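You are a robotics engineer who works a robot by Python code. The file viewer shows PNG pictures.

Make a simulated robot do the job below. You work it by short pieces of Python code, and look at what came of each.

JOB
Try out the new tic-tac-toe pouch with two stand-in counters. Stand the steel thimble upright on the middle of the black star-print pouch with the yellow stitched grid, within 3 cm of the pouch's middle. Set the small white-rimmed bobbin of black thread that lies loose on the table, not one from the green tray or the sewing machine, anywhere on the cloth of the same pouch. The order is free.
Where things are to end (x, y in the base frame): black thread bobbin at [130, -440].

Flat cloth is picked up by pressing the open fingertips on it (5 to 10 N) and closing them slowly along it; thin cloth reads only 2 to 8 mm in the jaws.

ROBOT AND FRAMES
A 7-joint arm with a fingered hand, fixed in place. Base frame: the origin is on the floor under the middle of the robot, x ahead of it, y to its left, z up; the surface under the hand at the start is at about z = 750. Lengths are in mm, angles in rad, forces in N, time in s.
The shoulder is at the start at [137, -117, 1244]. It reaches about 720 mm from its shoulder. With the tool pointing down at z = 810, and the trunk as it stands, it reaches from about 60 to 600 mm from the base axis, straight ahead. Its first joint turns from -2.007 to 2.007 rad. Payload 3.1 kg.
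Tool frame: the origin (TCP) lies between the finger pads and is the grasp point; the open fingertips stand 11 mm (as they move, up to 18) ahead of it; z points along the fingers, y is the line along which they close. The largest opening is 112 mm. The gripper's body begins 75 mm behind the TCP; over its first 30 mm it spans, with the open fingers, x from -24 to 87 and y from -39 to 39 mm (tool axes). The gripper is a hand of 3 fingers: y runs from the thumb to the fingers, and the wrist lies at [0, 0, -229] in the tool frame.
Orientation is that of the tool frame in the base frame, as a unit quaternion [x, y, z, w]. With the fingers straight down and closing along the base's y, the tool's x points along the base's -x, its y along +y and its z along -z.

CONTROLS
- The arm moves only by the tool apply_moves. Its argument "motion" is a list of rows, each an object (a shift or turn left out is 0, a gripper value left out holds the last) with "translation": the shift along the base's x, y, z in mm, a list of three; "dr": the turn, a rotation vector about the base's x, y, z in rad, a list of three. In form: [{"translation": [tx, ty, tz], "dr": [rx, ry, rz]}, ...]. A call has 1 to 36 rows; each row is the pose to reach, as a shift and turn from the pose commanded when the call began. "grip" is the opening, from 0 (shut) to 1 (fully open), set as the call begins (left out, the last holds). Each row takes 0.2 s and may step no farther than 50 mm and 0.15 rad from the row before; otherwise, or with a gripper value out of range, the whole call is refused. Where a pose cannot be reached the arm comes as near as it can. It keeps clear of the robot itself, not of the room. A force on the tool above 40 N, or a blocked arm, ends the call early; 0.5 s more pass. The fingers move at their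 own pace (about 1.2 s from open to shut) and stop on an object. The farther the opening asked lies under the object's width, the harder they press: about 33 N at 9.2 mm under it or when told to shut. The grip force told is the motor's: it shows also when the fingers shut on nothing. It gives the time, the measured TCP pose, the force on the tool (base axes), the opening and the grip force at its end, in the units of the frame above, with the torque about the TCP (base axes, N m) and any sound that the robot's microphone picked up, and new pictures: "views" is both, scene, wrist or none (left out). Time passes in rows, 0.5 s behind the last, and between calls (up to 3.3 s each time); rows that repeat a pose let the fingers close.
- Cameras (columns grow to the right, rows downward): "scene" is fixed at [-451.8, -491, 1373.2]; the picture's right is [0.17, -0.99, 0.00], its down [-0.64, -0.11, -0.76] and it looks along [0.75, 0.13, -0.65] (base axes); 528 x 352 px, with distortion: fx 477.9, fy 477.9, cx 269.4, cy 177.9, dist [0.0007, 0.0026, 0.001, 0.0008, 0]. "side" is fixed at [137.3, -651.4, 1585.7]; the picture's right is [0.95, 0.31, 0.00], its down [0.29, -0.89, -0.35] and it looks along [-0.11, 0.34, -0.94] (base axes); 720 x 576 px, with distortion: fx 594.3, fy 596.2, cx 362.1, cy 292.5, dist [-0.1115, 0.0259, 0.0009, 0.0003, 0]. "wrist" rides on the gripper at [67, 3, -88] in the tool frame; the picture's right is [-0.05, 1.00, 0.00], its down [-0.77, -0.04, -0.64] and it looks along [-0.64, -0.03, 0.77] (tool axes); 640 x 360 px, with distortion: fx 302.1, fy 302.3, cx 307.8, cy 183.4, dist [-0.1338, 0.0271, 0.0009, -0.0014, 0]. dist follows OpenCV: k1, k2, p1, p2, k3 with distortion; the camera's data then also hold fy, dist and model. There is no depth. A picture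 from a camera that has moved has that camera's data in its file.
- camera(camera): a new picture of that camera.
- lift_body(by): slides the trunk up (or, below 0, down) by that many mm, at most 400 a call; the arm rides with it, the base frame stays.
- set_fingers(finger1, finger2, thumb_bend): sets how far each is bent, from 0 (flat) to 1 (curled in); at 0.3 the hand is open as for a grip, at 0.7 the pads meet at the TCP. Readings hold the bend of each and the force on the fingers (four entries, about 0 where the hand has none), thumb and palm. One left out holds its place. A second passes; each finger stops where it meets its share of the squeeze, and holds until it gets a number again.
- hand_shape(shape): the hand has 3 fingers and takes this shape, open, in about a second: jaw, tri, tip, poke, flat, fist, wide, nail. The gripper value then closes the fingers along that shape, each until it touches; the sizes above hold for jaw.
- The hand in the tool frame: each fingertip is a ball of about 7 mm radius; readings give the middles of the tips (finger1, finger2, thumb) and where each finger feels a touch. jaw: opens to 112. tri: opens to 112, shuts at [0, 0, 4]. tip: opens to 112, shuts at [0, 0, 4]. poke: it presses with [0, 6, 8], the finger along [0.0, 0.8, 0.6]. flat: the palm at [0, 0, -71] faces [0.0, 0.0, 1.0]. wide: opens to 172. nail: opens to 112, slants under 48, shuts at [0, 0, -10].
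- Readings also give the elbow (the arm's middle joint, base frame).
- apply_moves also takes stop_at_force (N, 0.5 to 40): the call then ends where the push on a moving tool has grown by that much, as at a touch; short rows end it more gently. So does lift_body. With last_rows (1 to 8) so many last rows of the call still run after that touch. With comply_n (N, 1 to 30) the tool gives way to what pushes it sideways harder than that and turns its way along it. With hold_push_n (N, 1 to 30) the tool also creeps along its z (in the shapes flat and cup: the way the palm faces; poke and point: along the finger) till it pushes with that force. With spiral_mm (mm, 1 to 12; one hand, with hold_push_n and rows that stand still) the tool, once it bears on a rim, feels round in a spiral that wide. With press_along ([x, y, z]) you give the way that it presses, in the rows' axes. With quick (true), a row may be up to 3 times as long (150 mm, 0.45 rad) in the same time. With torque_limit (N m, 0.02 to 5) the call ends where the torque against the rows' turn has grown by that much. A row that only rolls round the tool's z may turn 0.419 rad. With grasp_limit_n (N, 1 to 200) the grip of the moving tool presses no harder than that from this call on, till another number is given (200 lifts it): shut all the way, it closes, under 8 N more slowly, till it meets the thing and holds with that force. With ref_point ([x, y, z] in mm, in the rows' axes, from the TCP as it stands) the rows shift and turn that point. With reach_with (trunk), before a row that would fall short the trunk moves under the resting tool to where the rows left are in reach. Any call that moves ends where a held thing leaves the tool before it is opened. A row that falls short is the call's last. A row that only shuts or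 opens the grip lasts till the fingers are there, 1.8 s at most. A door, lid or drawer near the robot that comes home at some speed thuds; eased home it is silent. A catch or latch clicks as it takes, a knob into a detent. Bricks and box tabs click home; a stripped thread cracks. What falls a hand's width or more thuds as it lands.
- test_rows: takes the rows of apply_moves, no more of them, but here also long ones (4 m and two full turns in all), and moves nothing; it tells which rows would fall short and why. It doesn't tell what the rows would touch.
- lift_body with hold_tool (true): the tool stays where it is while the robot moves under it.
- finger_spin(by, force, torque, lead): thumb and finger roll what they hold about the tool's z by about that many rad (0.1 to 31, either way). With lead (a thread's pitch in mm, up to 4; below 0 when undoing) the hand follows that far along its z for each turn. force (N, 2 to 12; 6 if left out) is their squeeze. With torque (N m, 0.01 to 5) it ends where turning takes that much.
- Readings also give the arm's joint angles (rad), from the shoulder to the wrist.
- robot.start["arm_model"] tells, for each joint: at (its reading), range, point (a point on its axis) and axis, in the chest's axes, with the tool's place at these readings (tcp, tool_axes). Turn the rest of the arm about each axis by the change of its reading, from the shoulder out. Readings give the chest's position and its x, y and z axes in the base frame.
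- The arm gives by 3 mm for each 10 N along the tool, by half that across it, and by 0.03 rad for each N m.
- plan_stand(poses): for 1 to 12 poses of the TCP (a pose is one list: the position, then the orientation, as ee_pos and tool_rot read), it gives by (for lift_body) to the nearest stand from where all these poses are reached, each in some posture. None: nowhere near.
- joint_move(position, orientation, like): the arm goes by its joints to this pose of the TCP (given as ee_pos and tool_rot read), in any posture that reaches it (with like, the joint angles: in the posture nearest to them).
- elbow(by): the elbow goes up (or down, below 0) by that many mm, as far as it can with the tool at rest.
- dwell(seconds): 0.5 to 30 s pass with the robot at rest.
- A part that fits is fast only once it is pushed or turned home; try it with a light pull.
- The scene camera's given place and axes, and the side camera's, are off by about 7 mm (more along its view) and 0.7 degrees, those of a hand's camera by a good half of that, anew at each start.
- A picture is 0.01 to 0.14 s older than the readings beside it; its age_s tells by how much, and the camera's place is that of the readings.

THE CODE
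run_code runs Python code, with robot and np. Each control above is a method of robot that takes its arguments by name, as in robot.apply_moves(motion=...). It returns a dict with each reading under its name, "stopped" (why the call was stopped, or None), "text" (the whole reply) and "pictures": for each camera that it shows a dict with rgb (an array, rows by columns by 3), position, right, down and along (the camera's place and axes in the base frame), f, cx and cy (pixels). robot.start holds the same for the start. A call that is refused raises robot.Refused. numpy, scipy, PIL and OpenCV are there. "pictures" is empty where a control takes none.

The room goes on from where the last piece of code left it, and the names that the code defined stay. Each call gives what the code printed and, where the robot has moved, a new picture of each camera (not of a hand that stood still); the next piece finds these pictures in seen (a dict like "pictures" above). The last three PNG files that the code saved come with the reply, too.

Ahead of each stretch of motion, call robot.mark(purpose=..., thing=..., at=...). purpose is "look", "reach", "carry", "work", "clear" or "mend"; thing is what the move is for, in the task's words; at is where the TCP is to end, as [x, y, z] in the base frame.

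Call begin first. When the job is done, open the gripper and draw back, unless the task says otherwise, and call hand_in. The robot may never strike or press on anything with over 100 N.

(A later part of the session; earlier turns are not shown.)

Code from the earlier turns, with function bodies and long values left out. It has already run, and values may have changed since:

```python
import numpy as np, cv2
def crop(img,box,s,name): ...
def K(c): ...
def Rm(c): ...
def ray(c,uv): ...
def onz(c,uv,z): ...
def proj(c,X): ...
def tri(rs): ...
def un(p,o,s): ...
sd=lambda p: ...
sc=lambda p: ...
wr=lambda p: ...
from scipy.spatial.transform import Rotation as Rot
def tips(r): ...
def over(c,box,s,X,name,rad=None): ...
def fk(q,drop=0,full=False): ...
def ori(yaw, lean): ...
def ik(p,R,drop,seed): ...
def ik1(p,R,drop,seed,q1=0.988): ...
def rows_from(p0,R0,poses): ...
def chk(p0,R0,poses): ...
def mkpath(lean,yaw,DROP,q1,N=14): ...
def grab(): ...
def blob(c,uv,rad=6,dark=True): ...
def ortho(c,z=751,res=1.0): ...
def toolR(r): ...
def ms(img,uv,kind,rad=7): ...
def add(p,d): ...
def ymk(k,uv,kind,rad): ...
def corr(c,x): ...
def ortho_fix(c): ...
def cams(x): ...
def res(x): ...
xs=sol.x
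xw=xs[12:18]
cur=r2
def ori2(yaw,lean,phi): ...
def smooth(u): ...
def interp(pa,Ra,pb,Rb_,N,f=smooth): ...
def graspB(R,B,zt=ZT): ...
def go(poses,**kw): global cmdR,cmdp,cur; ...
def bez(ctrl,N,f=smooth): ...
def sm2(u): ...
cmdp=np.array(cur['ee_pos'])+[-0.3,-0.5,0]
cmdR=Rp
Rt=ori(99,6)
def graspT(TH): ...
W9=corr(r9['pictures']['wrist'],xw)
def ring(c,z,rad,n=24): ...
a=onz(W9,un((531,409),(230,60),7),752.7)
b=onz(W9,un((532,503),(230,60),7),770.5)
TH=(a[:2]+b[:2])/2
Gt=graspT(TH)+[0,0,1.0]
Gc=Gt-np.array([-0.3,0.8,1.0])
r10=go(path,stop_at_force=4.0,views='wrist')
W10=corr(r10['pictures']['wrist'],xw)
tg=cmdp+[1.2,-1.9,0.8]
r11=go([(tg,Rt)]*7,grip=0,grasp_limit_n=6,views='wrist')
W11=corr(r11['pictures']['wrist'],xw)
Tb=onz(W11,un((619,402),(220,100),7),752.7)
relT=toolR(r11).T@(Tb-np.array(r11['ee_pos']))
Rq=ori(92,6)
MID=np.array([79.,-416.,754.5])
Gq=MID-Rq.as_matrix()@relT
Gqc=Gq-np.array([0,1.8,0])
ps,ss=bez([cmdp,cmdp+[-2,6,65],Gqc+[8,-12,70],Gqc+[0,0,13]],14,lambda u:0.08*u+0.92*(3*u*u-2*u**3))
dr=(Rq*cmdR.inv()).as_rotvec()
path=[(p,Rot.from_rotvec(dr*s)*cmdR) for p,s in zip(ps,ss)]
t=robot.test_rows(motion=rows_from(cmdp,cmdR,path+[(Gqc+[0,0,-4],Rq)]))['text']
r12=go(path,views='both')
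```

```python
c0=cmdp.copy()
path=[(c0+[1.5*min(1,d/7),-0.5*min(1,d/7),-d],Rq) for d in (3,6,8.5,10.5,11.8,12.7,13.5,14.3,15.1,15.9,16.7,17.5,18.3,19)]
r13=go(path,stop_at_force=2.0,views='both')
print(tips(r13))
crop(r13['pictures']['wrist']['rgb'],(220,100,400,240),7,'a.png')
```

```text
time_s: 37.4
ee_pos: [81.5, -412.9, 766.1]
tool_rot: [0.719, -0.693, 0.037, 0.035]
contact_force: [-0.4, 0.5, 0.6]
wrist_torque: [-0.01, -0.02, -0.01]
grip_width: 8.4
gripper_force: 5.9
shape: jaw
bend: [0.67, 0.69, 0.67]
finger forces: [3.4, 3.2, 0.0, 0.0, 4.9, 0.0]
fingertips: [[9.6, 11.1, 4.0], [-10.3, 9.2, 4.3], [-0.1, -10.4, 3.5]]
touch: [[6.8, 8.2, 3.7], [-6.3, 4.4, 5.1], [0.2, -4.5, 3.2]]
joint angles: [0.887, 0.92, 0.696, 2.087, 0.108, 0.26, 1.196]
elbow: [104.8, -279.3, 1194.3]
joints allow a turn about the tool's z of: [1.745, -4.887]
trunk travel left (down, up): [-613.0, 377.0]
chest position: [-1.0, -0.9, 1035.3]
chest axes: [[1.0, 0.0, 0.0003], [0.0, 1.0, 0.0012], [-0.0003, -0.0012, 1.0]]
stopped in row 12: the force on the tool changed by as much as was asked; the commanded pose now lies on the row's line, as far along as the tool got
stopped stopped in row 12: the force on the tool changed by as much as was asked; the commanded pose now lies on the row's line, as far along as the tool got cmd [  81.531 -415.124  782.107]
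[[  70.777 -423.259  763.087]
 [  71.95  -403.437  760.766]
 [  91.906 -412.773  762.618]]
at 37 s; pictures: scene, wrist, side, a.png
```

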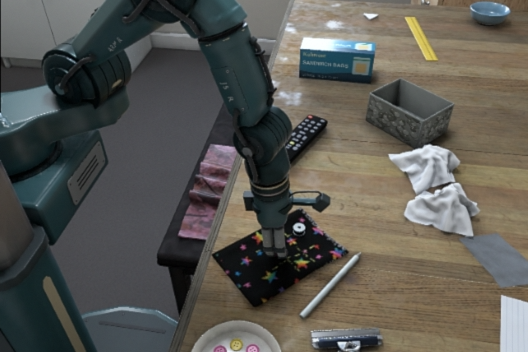

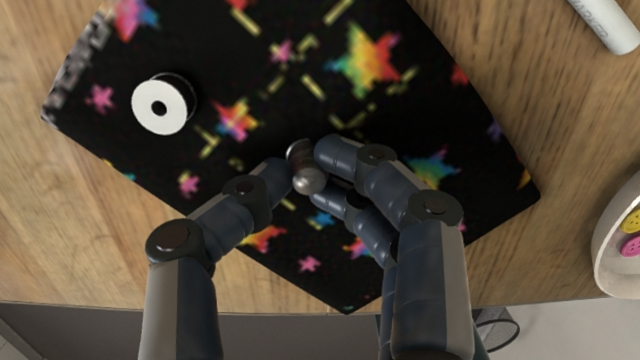

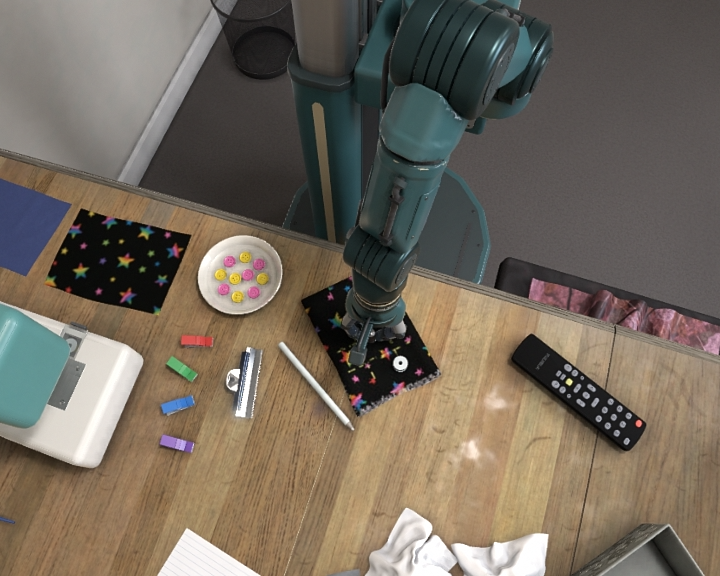

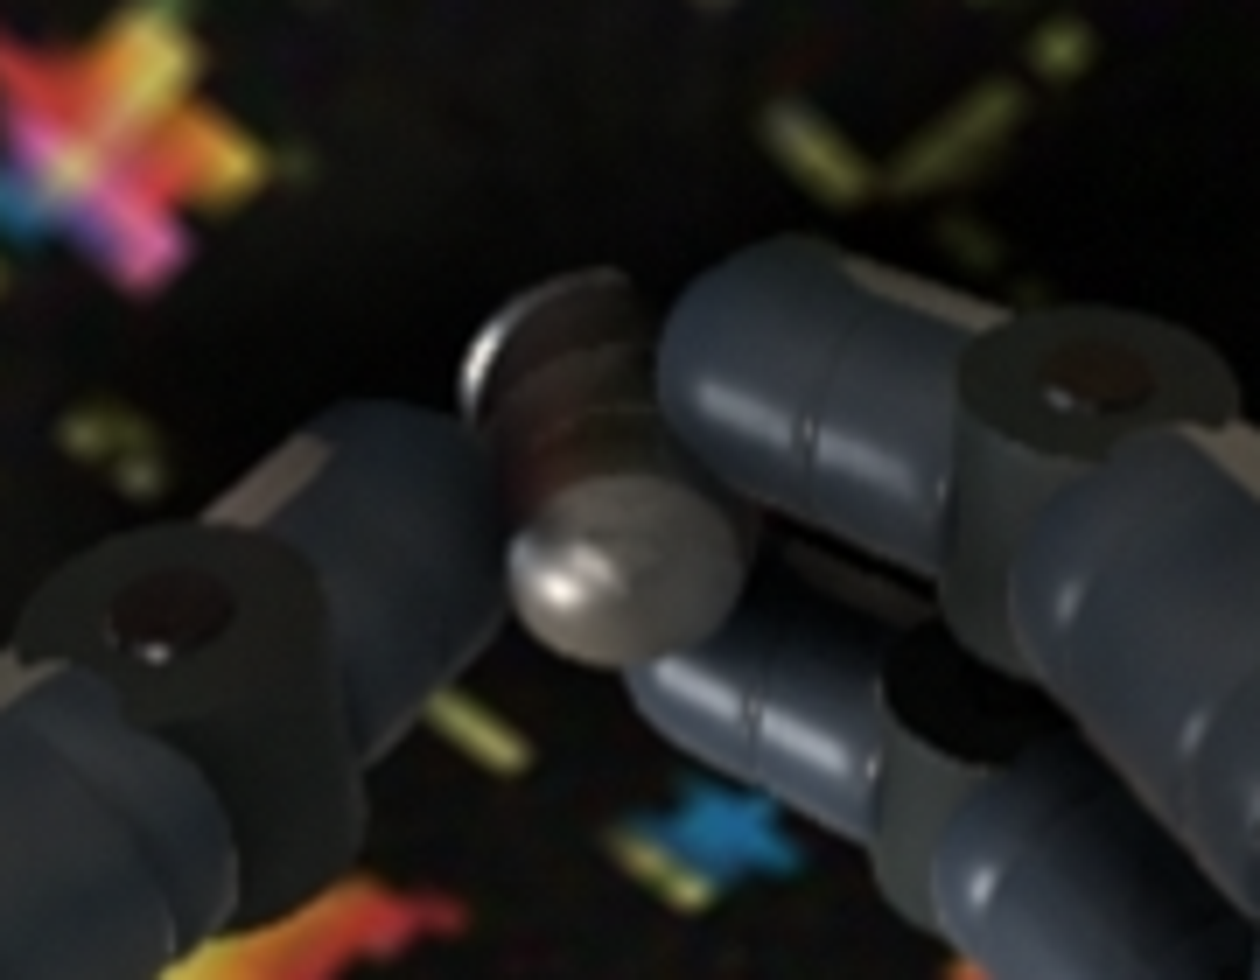

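```python
cmdp=np.array(cur['ee_pos'])+[0.8,-1.5,0]; cmdR=Rq
c0=cmdp.copy()
path=[(c0,Rq),(c0+[0,0,0.5],Rq),(c0+[0,0,2],Rq),(c0+[0,0.5,8],Rq),(c0+[0,1.5,20],Rq),(c0+[0,3,36],Rq),(c0+[0,5,52],Rq)]
robot.mark(purpose='clear',thing='steel thimble',at=[float(x) for x in path[-1][0]])
r14=go(path,grip=38/112,views='both')
W14=corr(r14['pictures']['wrist'],xw)
over(W14,(230,50,400,190),7,np.vstack([ring(MID,754,9.3),ring(MID,772,6.2)]),'a.png')
crop(r14['pictures']['scene']['rgb'],(245,205,315,275),12,'b.png')
```

```text
time_s: 40.2
ee_pos: [81.4, -406.9, 818.7]
tool_rot: [0.719, -0.693, 0.037, 0.035]
contact_force: [0.1, 0.3, 0.5]
wrist_torque: [-0.03, 0.03, 0.01]
grip_width: 38.9
gripper_force: 0.0
shape: jaw
bend: [0.56, 0.57, 0.56]
finger forces: [0.0, 0.1, 0.0, 0.2, 0.1, 0.1]
fingertips: [[10.1, 25.8, 4.6], [-9.2, 26.2, 4.2], [0.0, -27.3, 2.9]]
joint angles: [0.878, 0.935, 0.499, 2.119, 0.07, 0.424, 1.23]
elbow: [116.9, -249.5, 1226.8]
joints allow a turn about the tool's z of: [1.745, -4.712]
trunk travel left (down, up): [-613.0, 377.0]
chest position: [-0.9, -0.8, 1035.3]
chest axes: [[1.0, 0.0, 0.0002], [0.0, 1.0, 0.0012], [-0.0002, -0.0012, 1.0]]
stopped None cmd [  82.3 -409.4  818.1]
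at 40 s; pictures: scene, wrist, side, a.png, b.png
```

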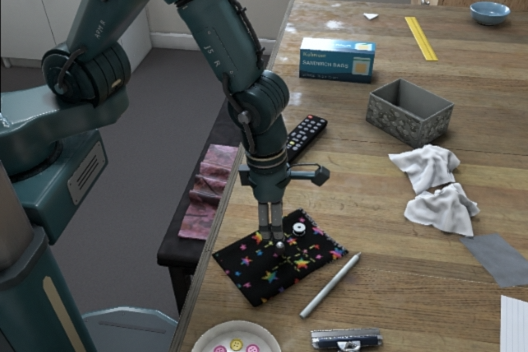

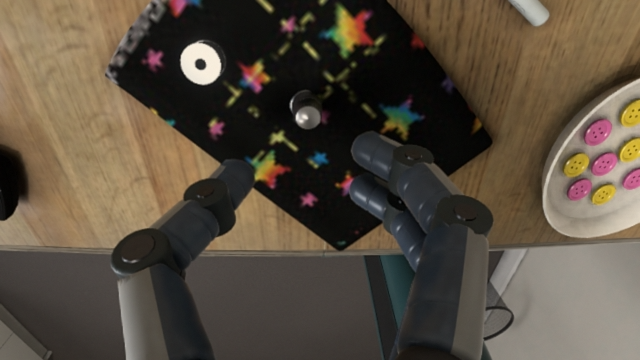

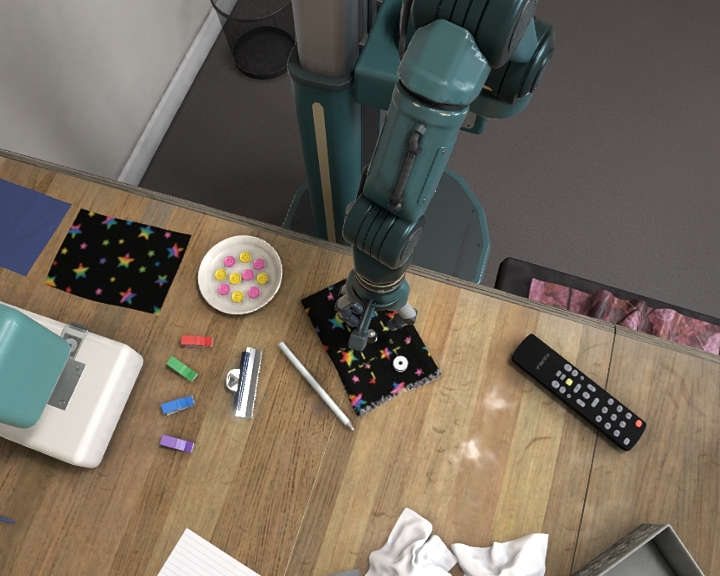

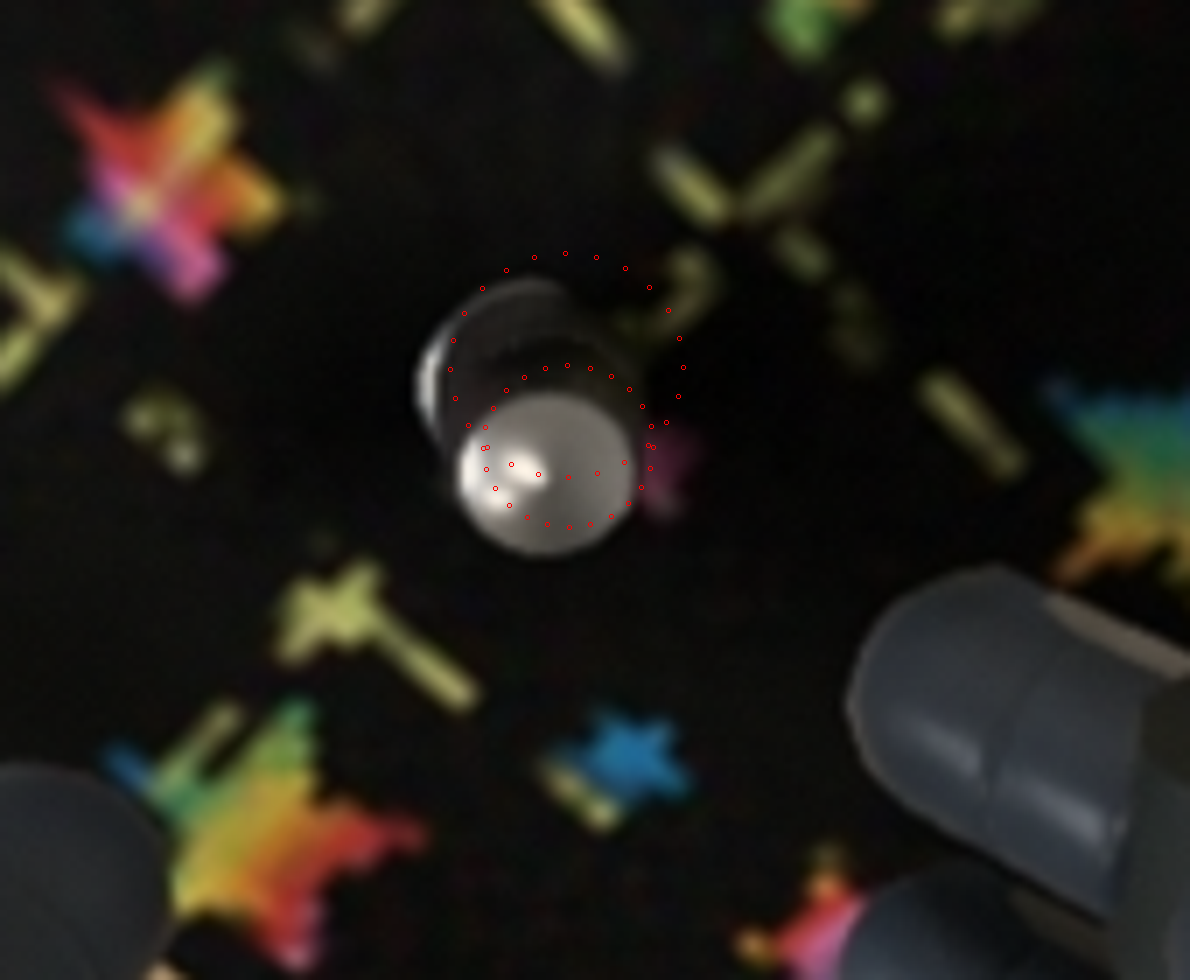

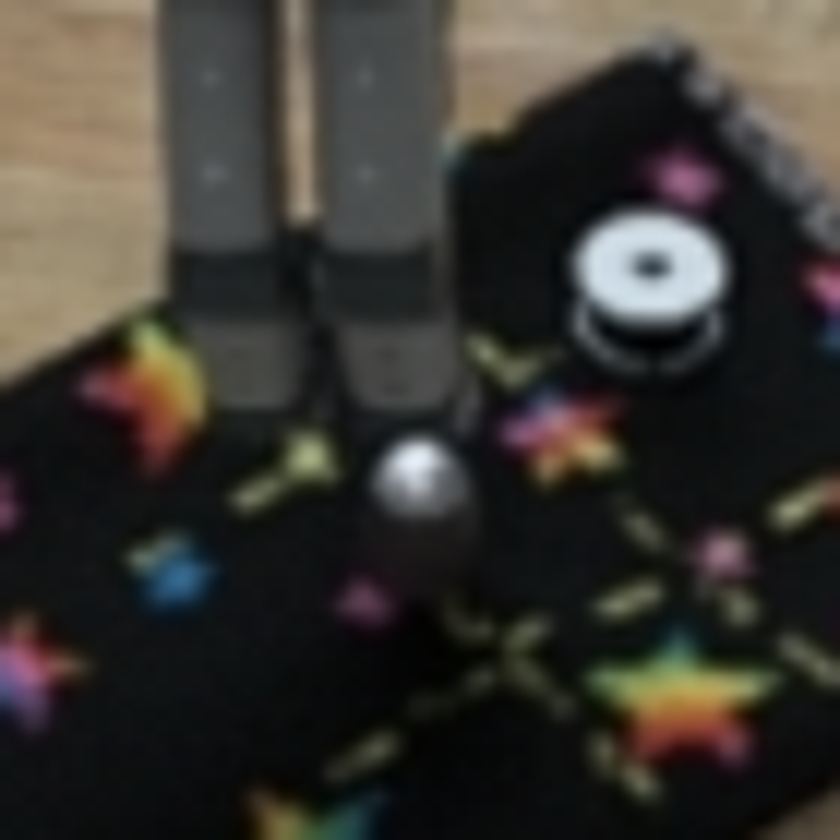

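```python
end=cmdp+[10,15,85]
path=interp(cmdp,cmdR,end,cmdR,5)
t=robot.test_rows(motion=rows_from(cmdp,cmdR,path))['text'];print(t);assert t.startswith('every')
robot.mark(purpose='clear',thing='steel thimble',at=[float(x) for x in end])
r15=go(path,grip=1.0,views='both')
SF=grab()
Wf=corr(SF['wrist'],xw); Sf=corr(SF['scene'],xs[:6]); Df=corr(SF['side'],xs[6:12])
Xs=np.vstack([ring([81,-414],753,9.3),ring([80.5,-414],771.5,6.2),ring([132,-440.5],764,10.25)])
crop(SF['wrist']['rgb'],(140,0,480,220),4,'a.png')
crop(SF['scene']['rgb'],(205,195,365,315),7,'b.png')
crop(SF['side']['rgb'],(290,255,450,425),6,'c.png')
print('bobbin',tri([ray(Sf,blob(SF['scene'],(299,227),3)),ray(Df,blob(SF['side'],(400,364),4))]))
```

```text
every row is in reach
fingertips at the last pose, as now bent (base frame): [[67.0, -405.0, 899.0], [66.0, -385.0, 898.0], [119.0, -393.0, 900.0]]
time_s: 42.3
ee_pos: [92.9, -395.0, 901.5]
tool_rot: [0.719, -0.693, 0.036, 0.035]
contact_force: [-0.1, 0.6, -0.1]
wrist_torque: [0.0, 0.0, -0.02]
grip_width: 111.3
gripper_force: 0.3
shape: jaw
bend: [0.3, 0.3, 0.29]
finger forces: [0.0, 0.0, 0.1, 0.0, 0.0, 0.0]
fingertips: [[9.9, 63.0, 4.3], [-9.9, 63.2, 4.2], [-0.3, -63.7, 3.5]]
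joint angles: [0.85, 0.948, 0.211, 2.101, 0.04, 0.731, 1.279]
elbow: [133.2, -185.5, 1260.0]
joints allow a turn about the tool's z of: [1.745, -4.712]
trunk travel left (down, up): [-613.0, 377.0]
chest position: [-0.8, -0.6, 1035.3]
chest axes: [[1.0, 0.0, 0.0001], [0.0, 1.0, 0.001], [-0.0001, -0.001, 1.0]]
stopped None cmd [  92.3 -394.4  903.1]
bobbin (array([ 132.862, -442.656,  764.919]), [np.float64(0.06447847778149793), np.float64(0.06447847778159153)])
at 42 s; pictures: scene, wrist, side, a.png, b.png, c.png
```

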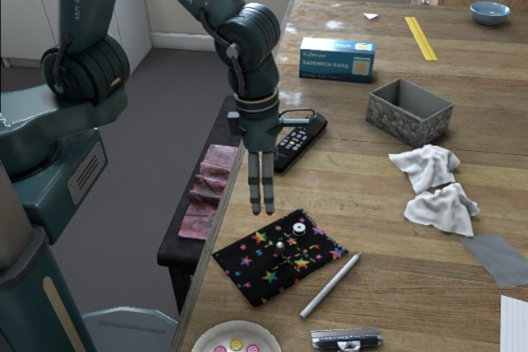

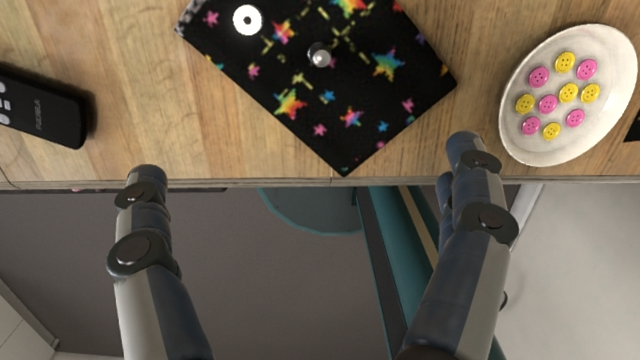

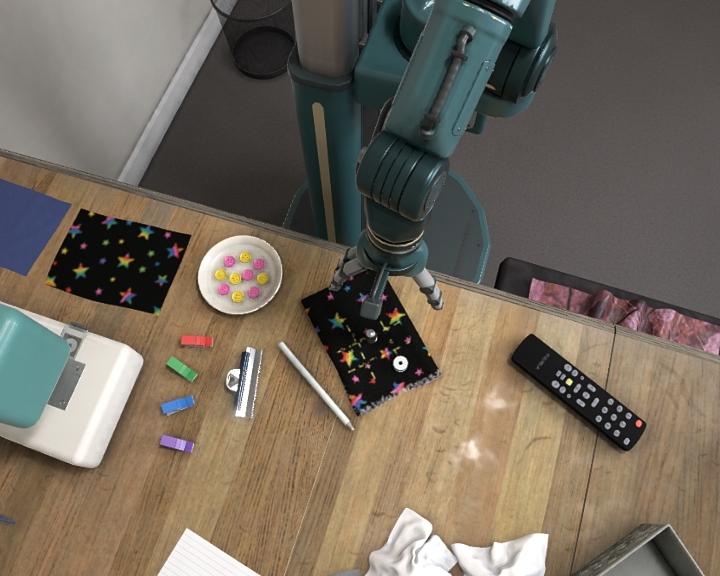

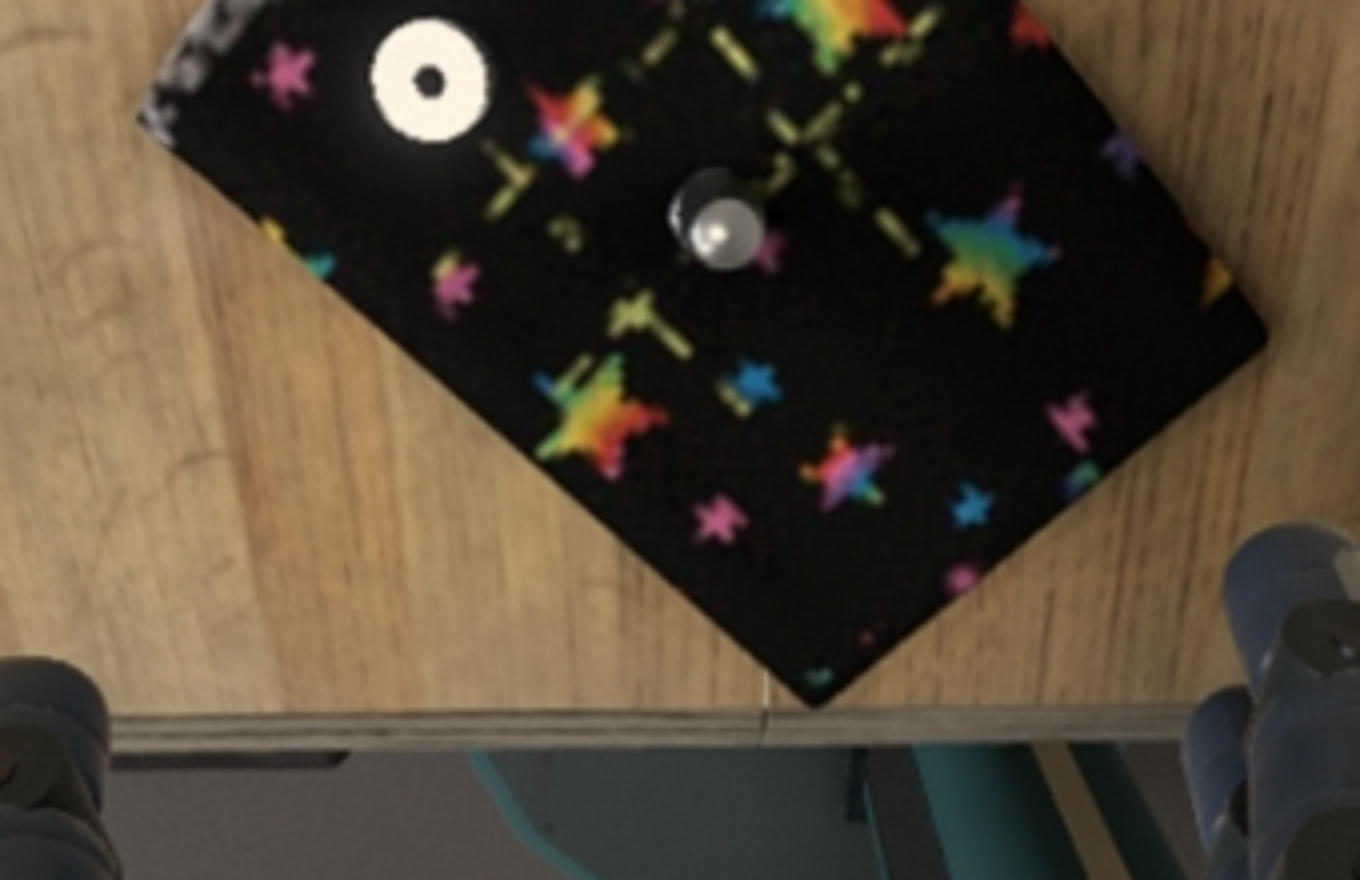

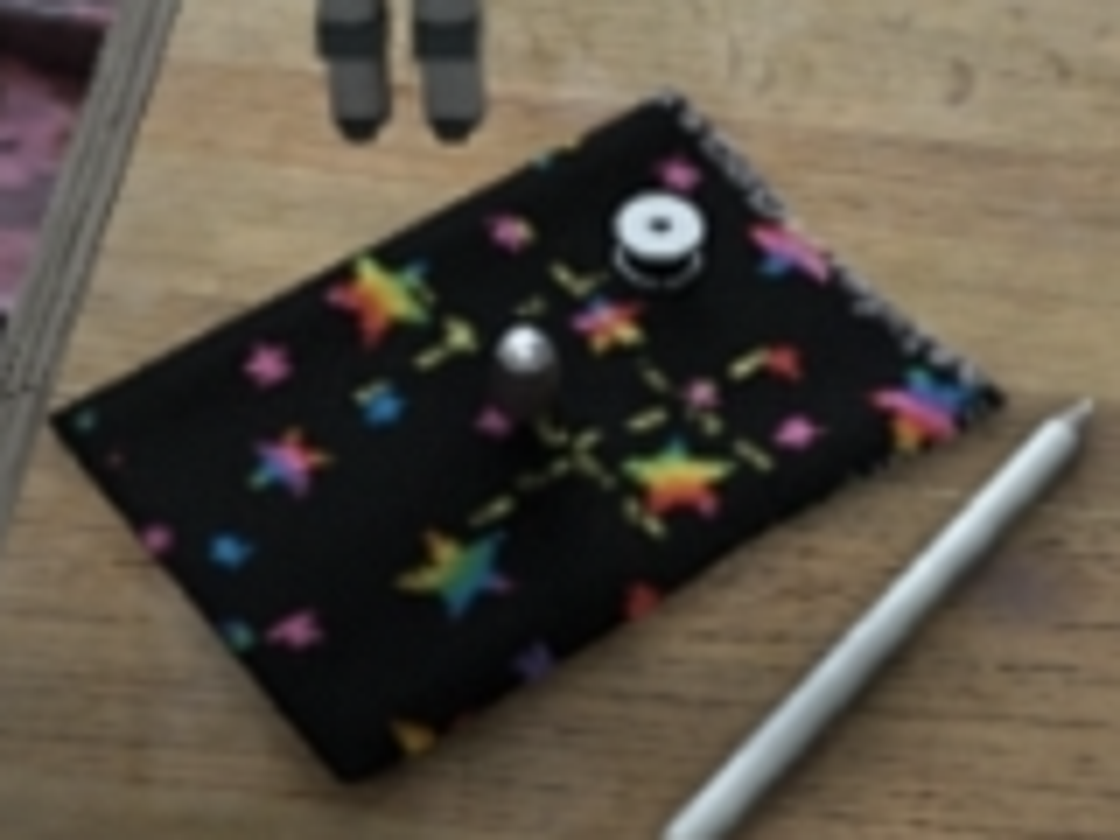

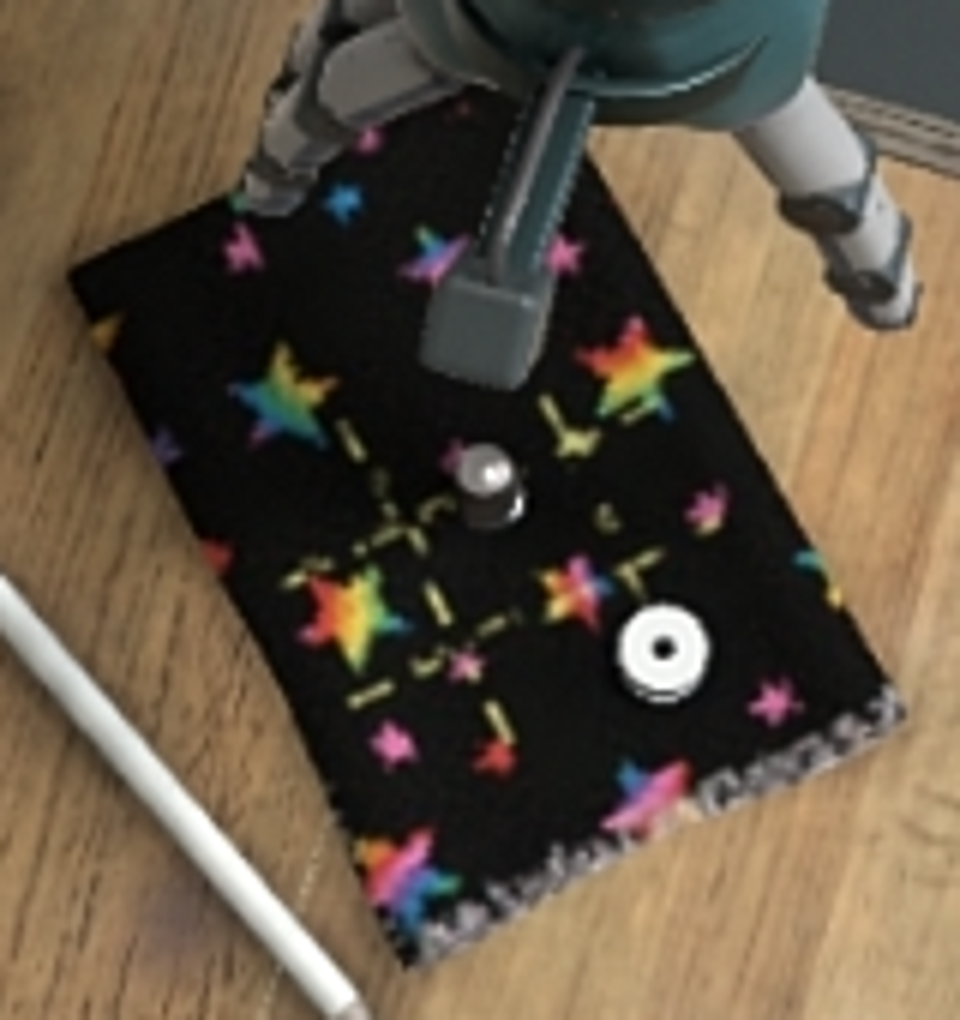

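Request:
hand_in()

```text
Handed in.
```

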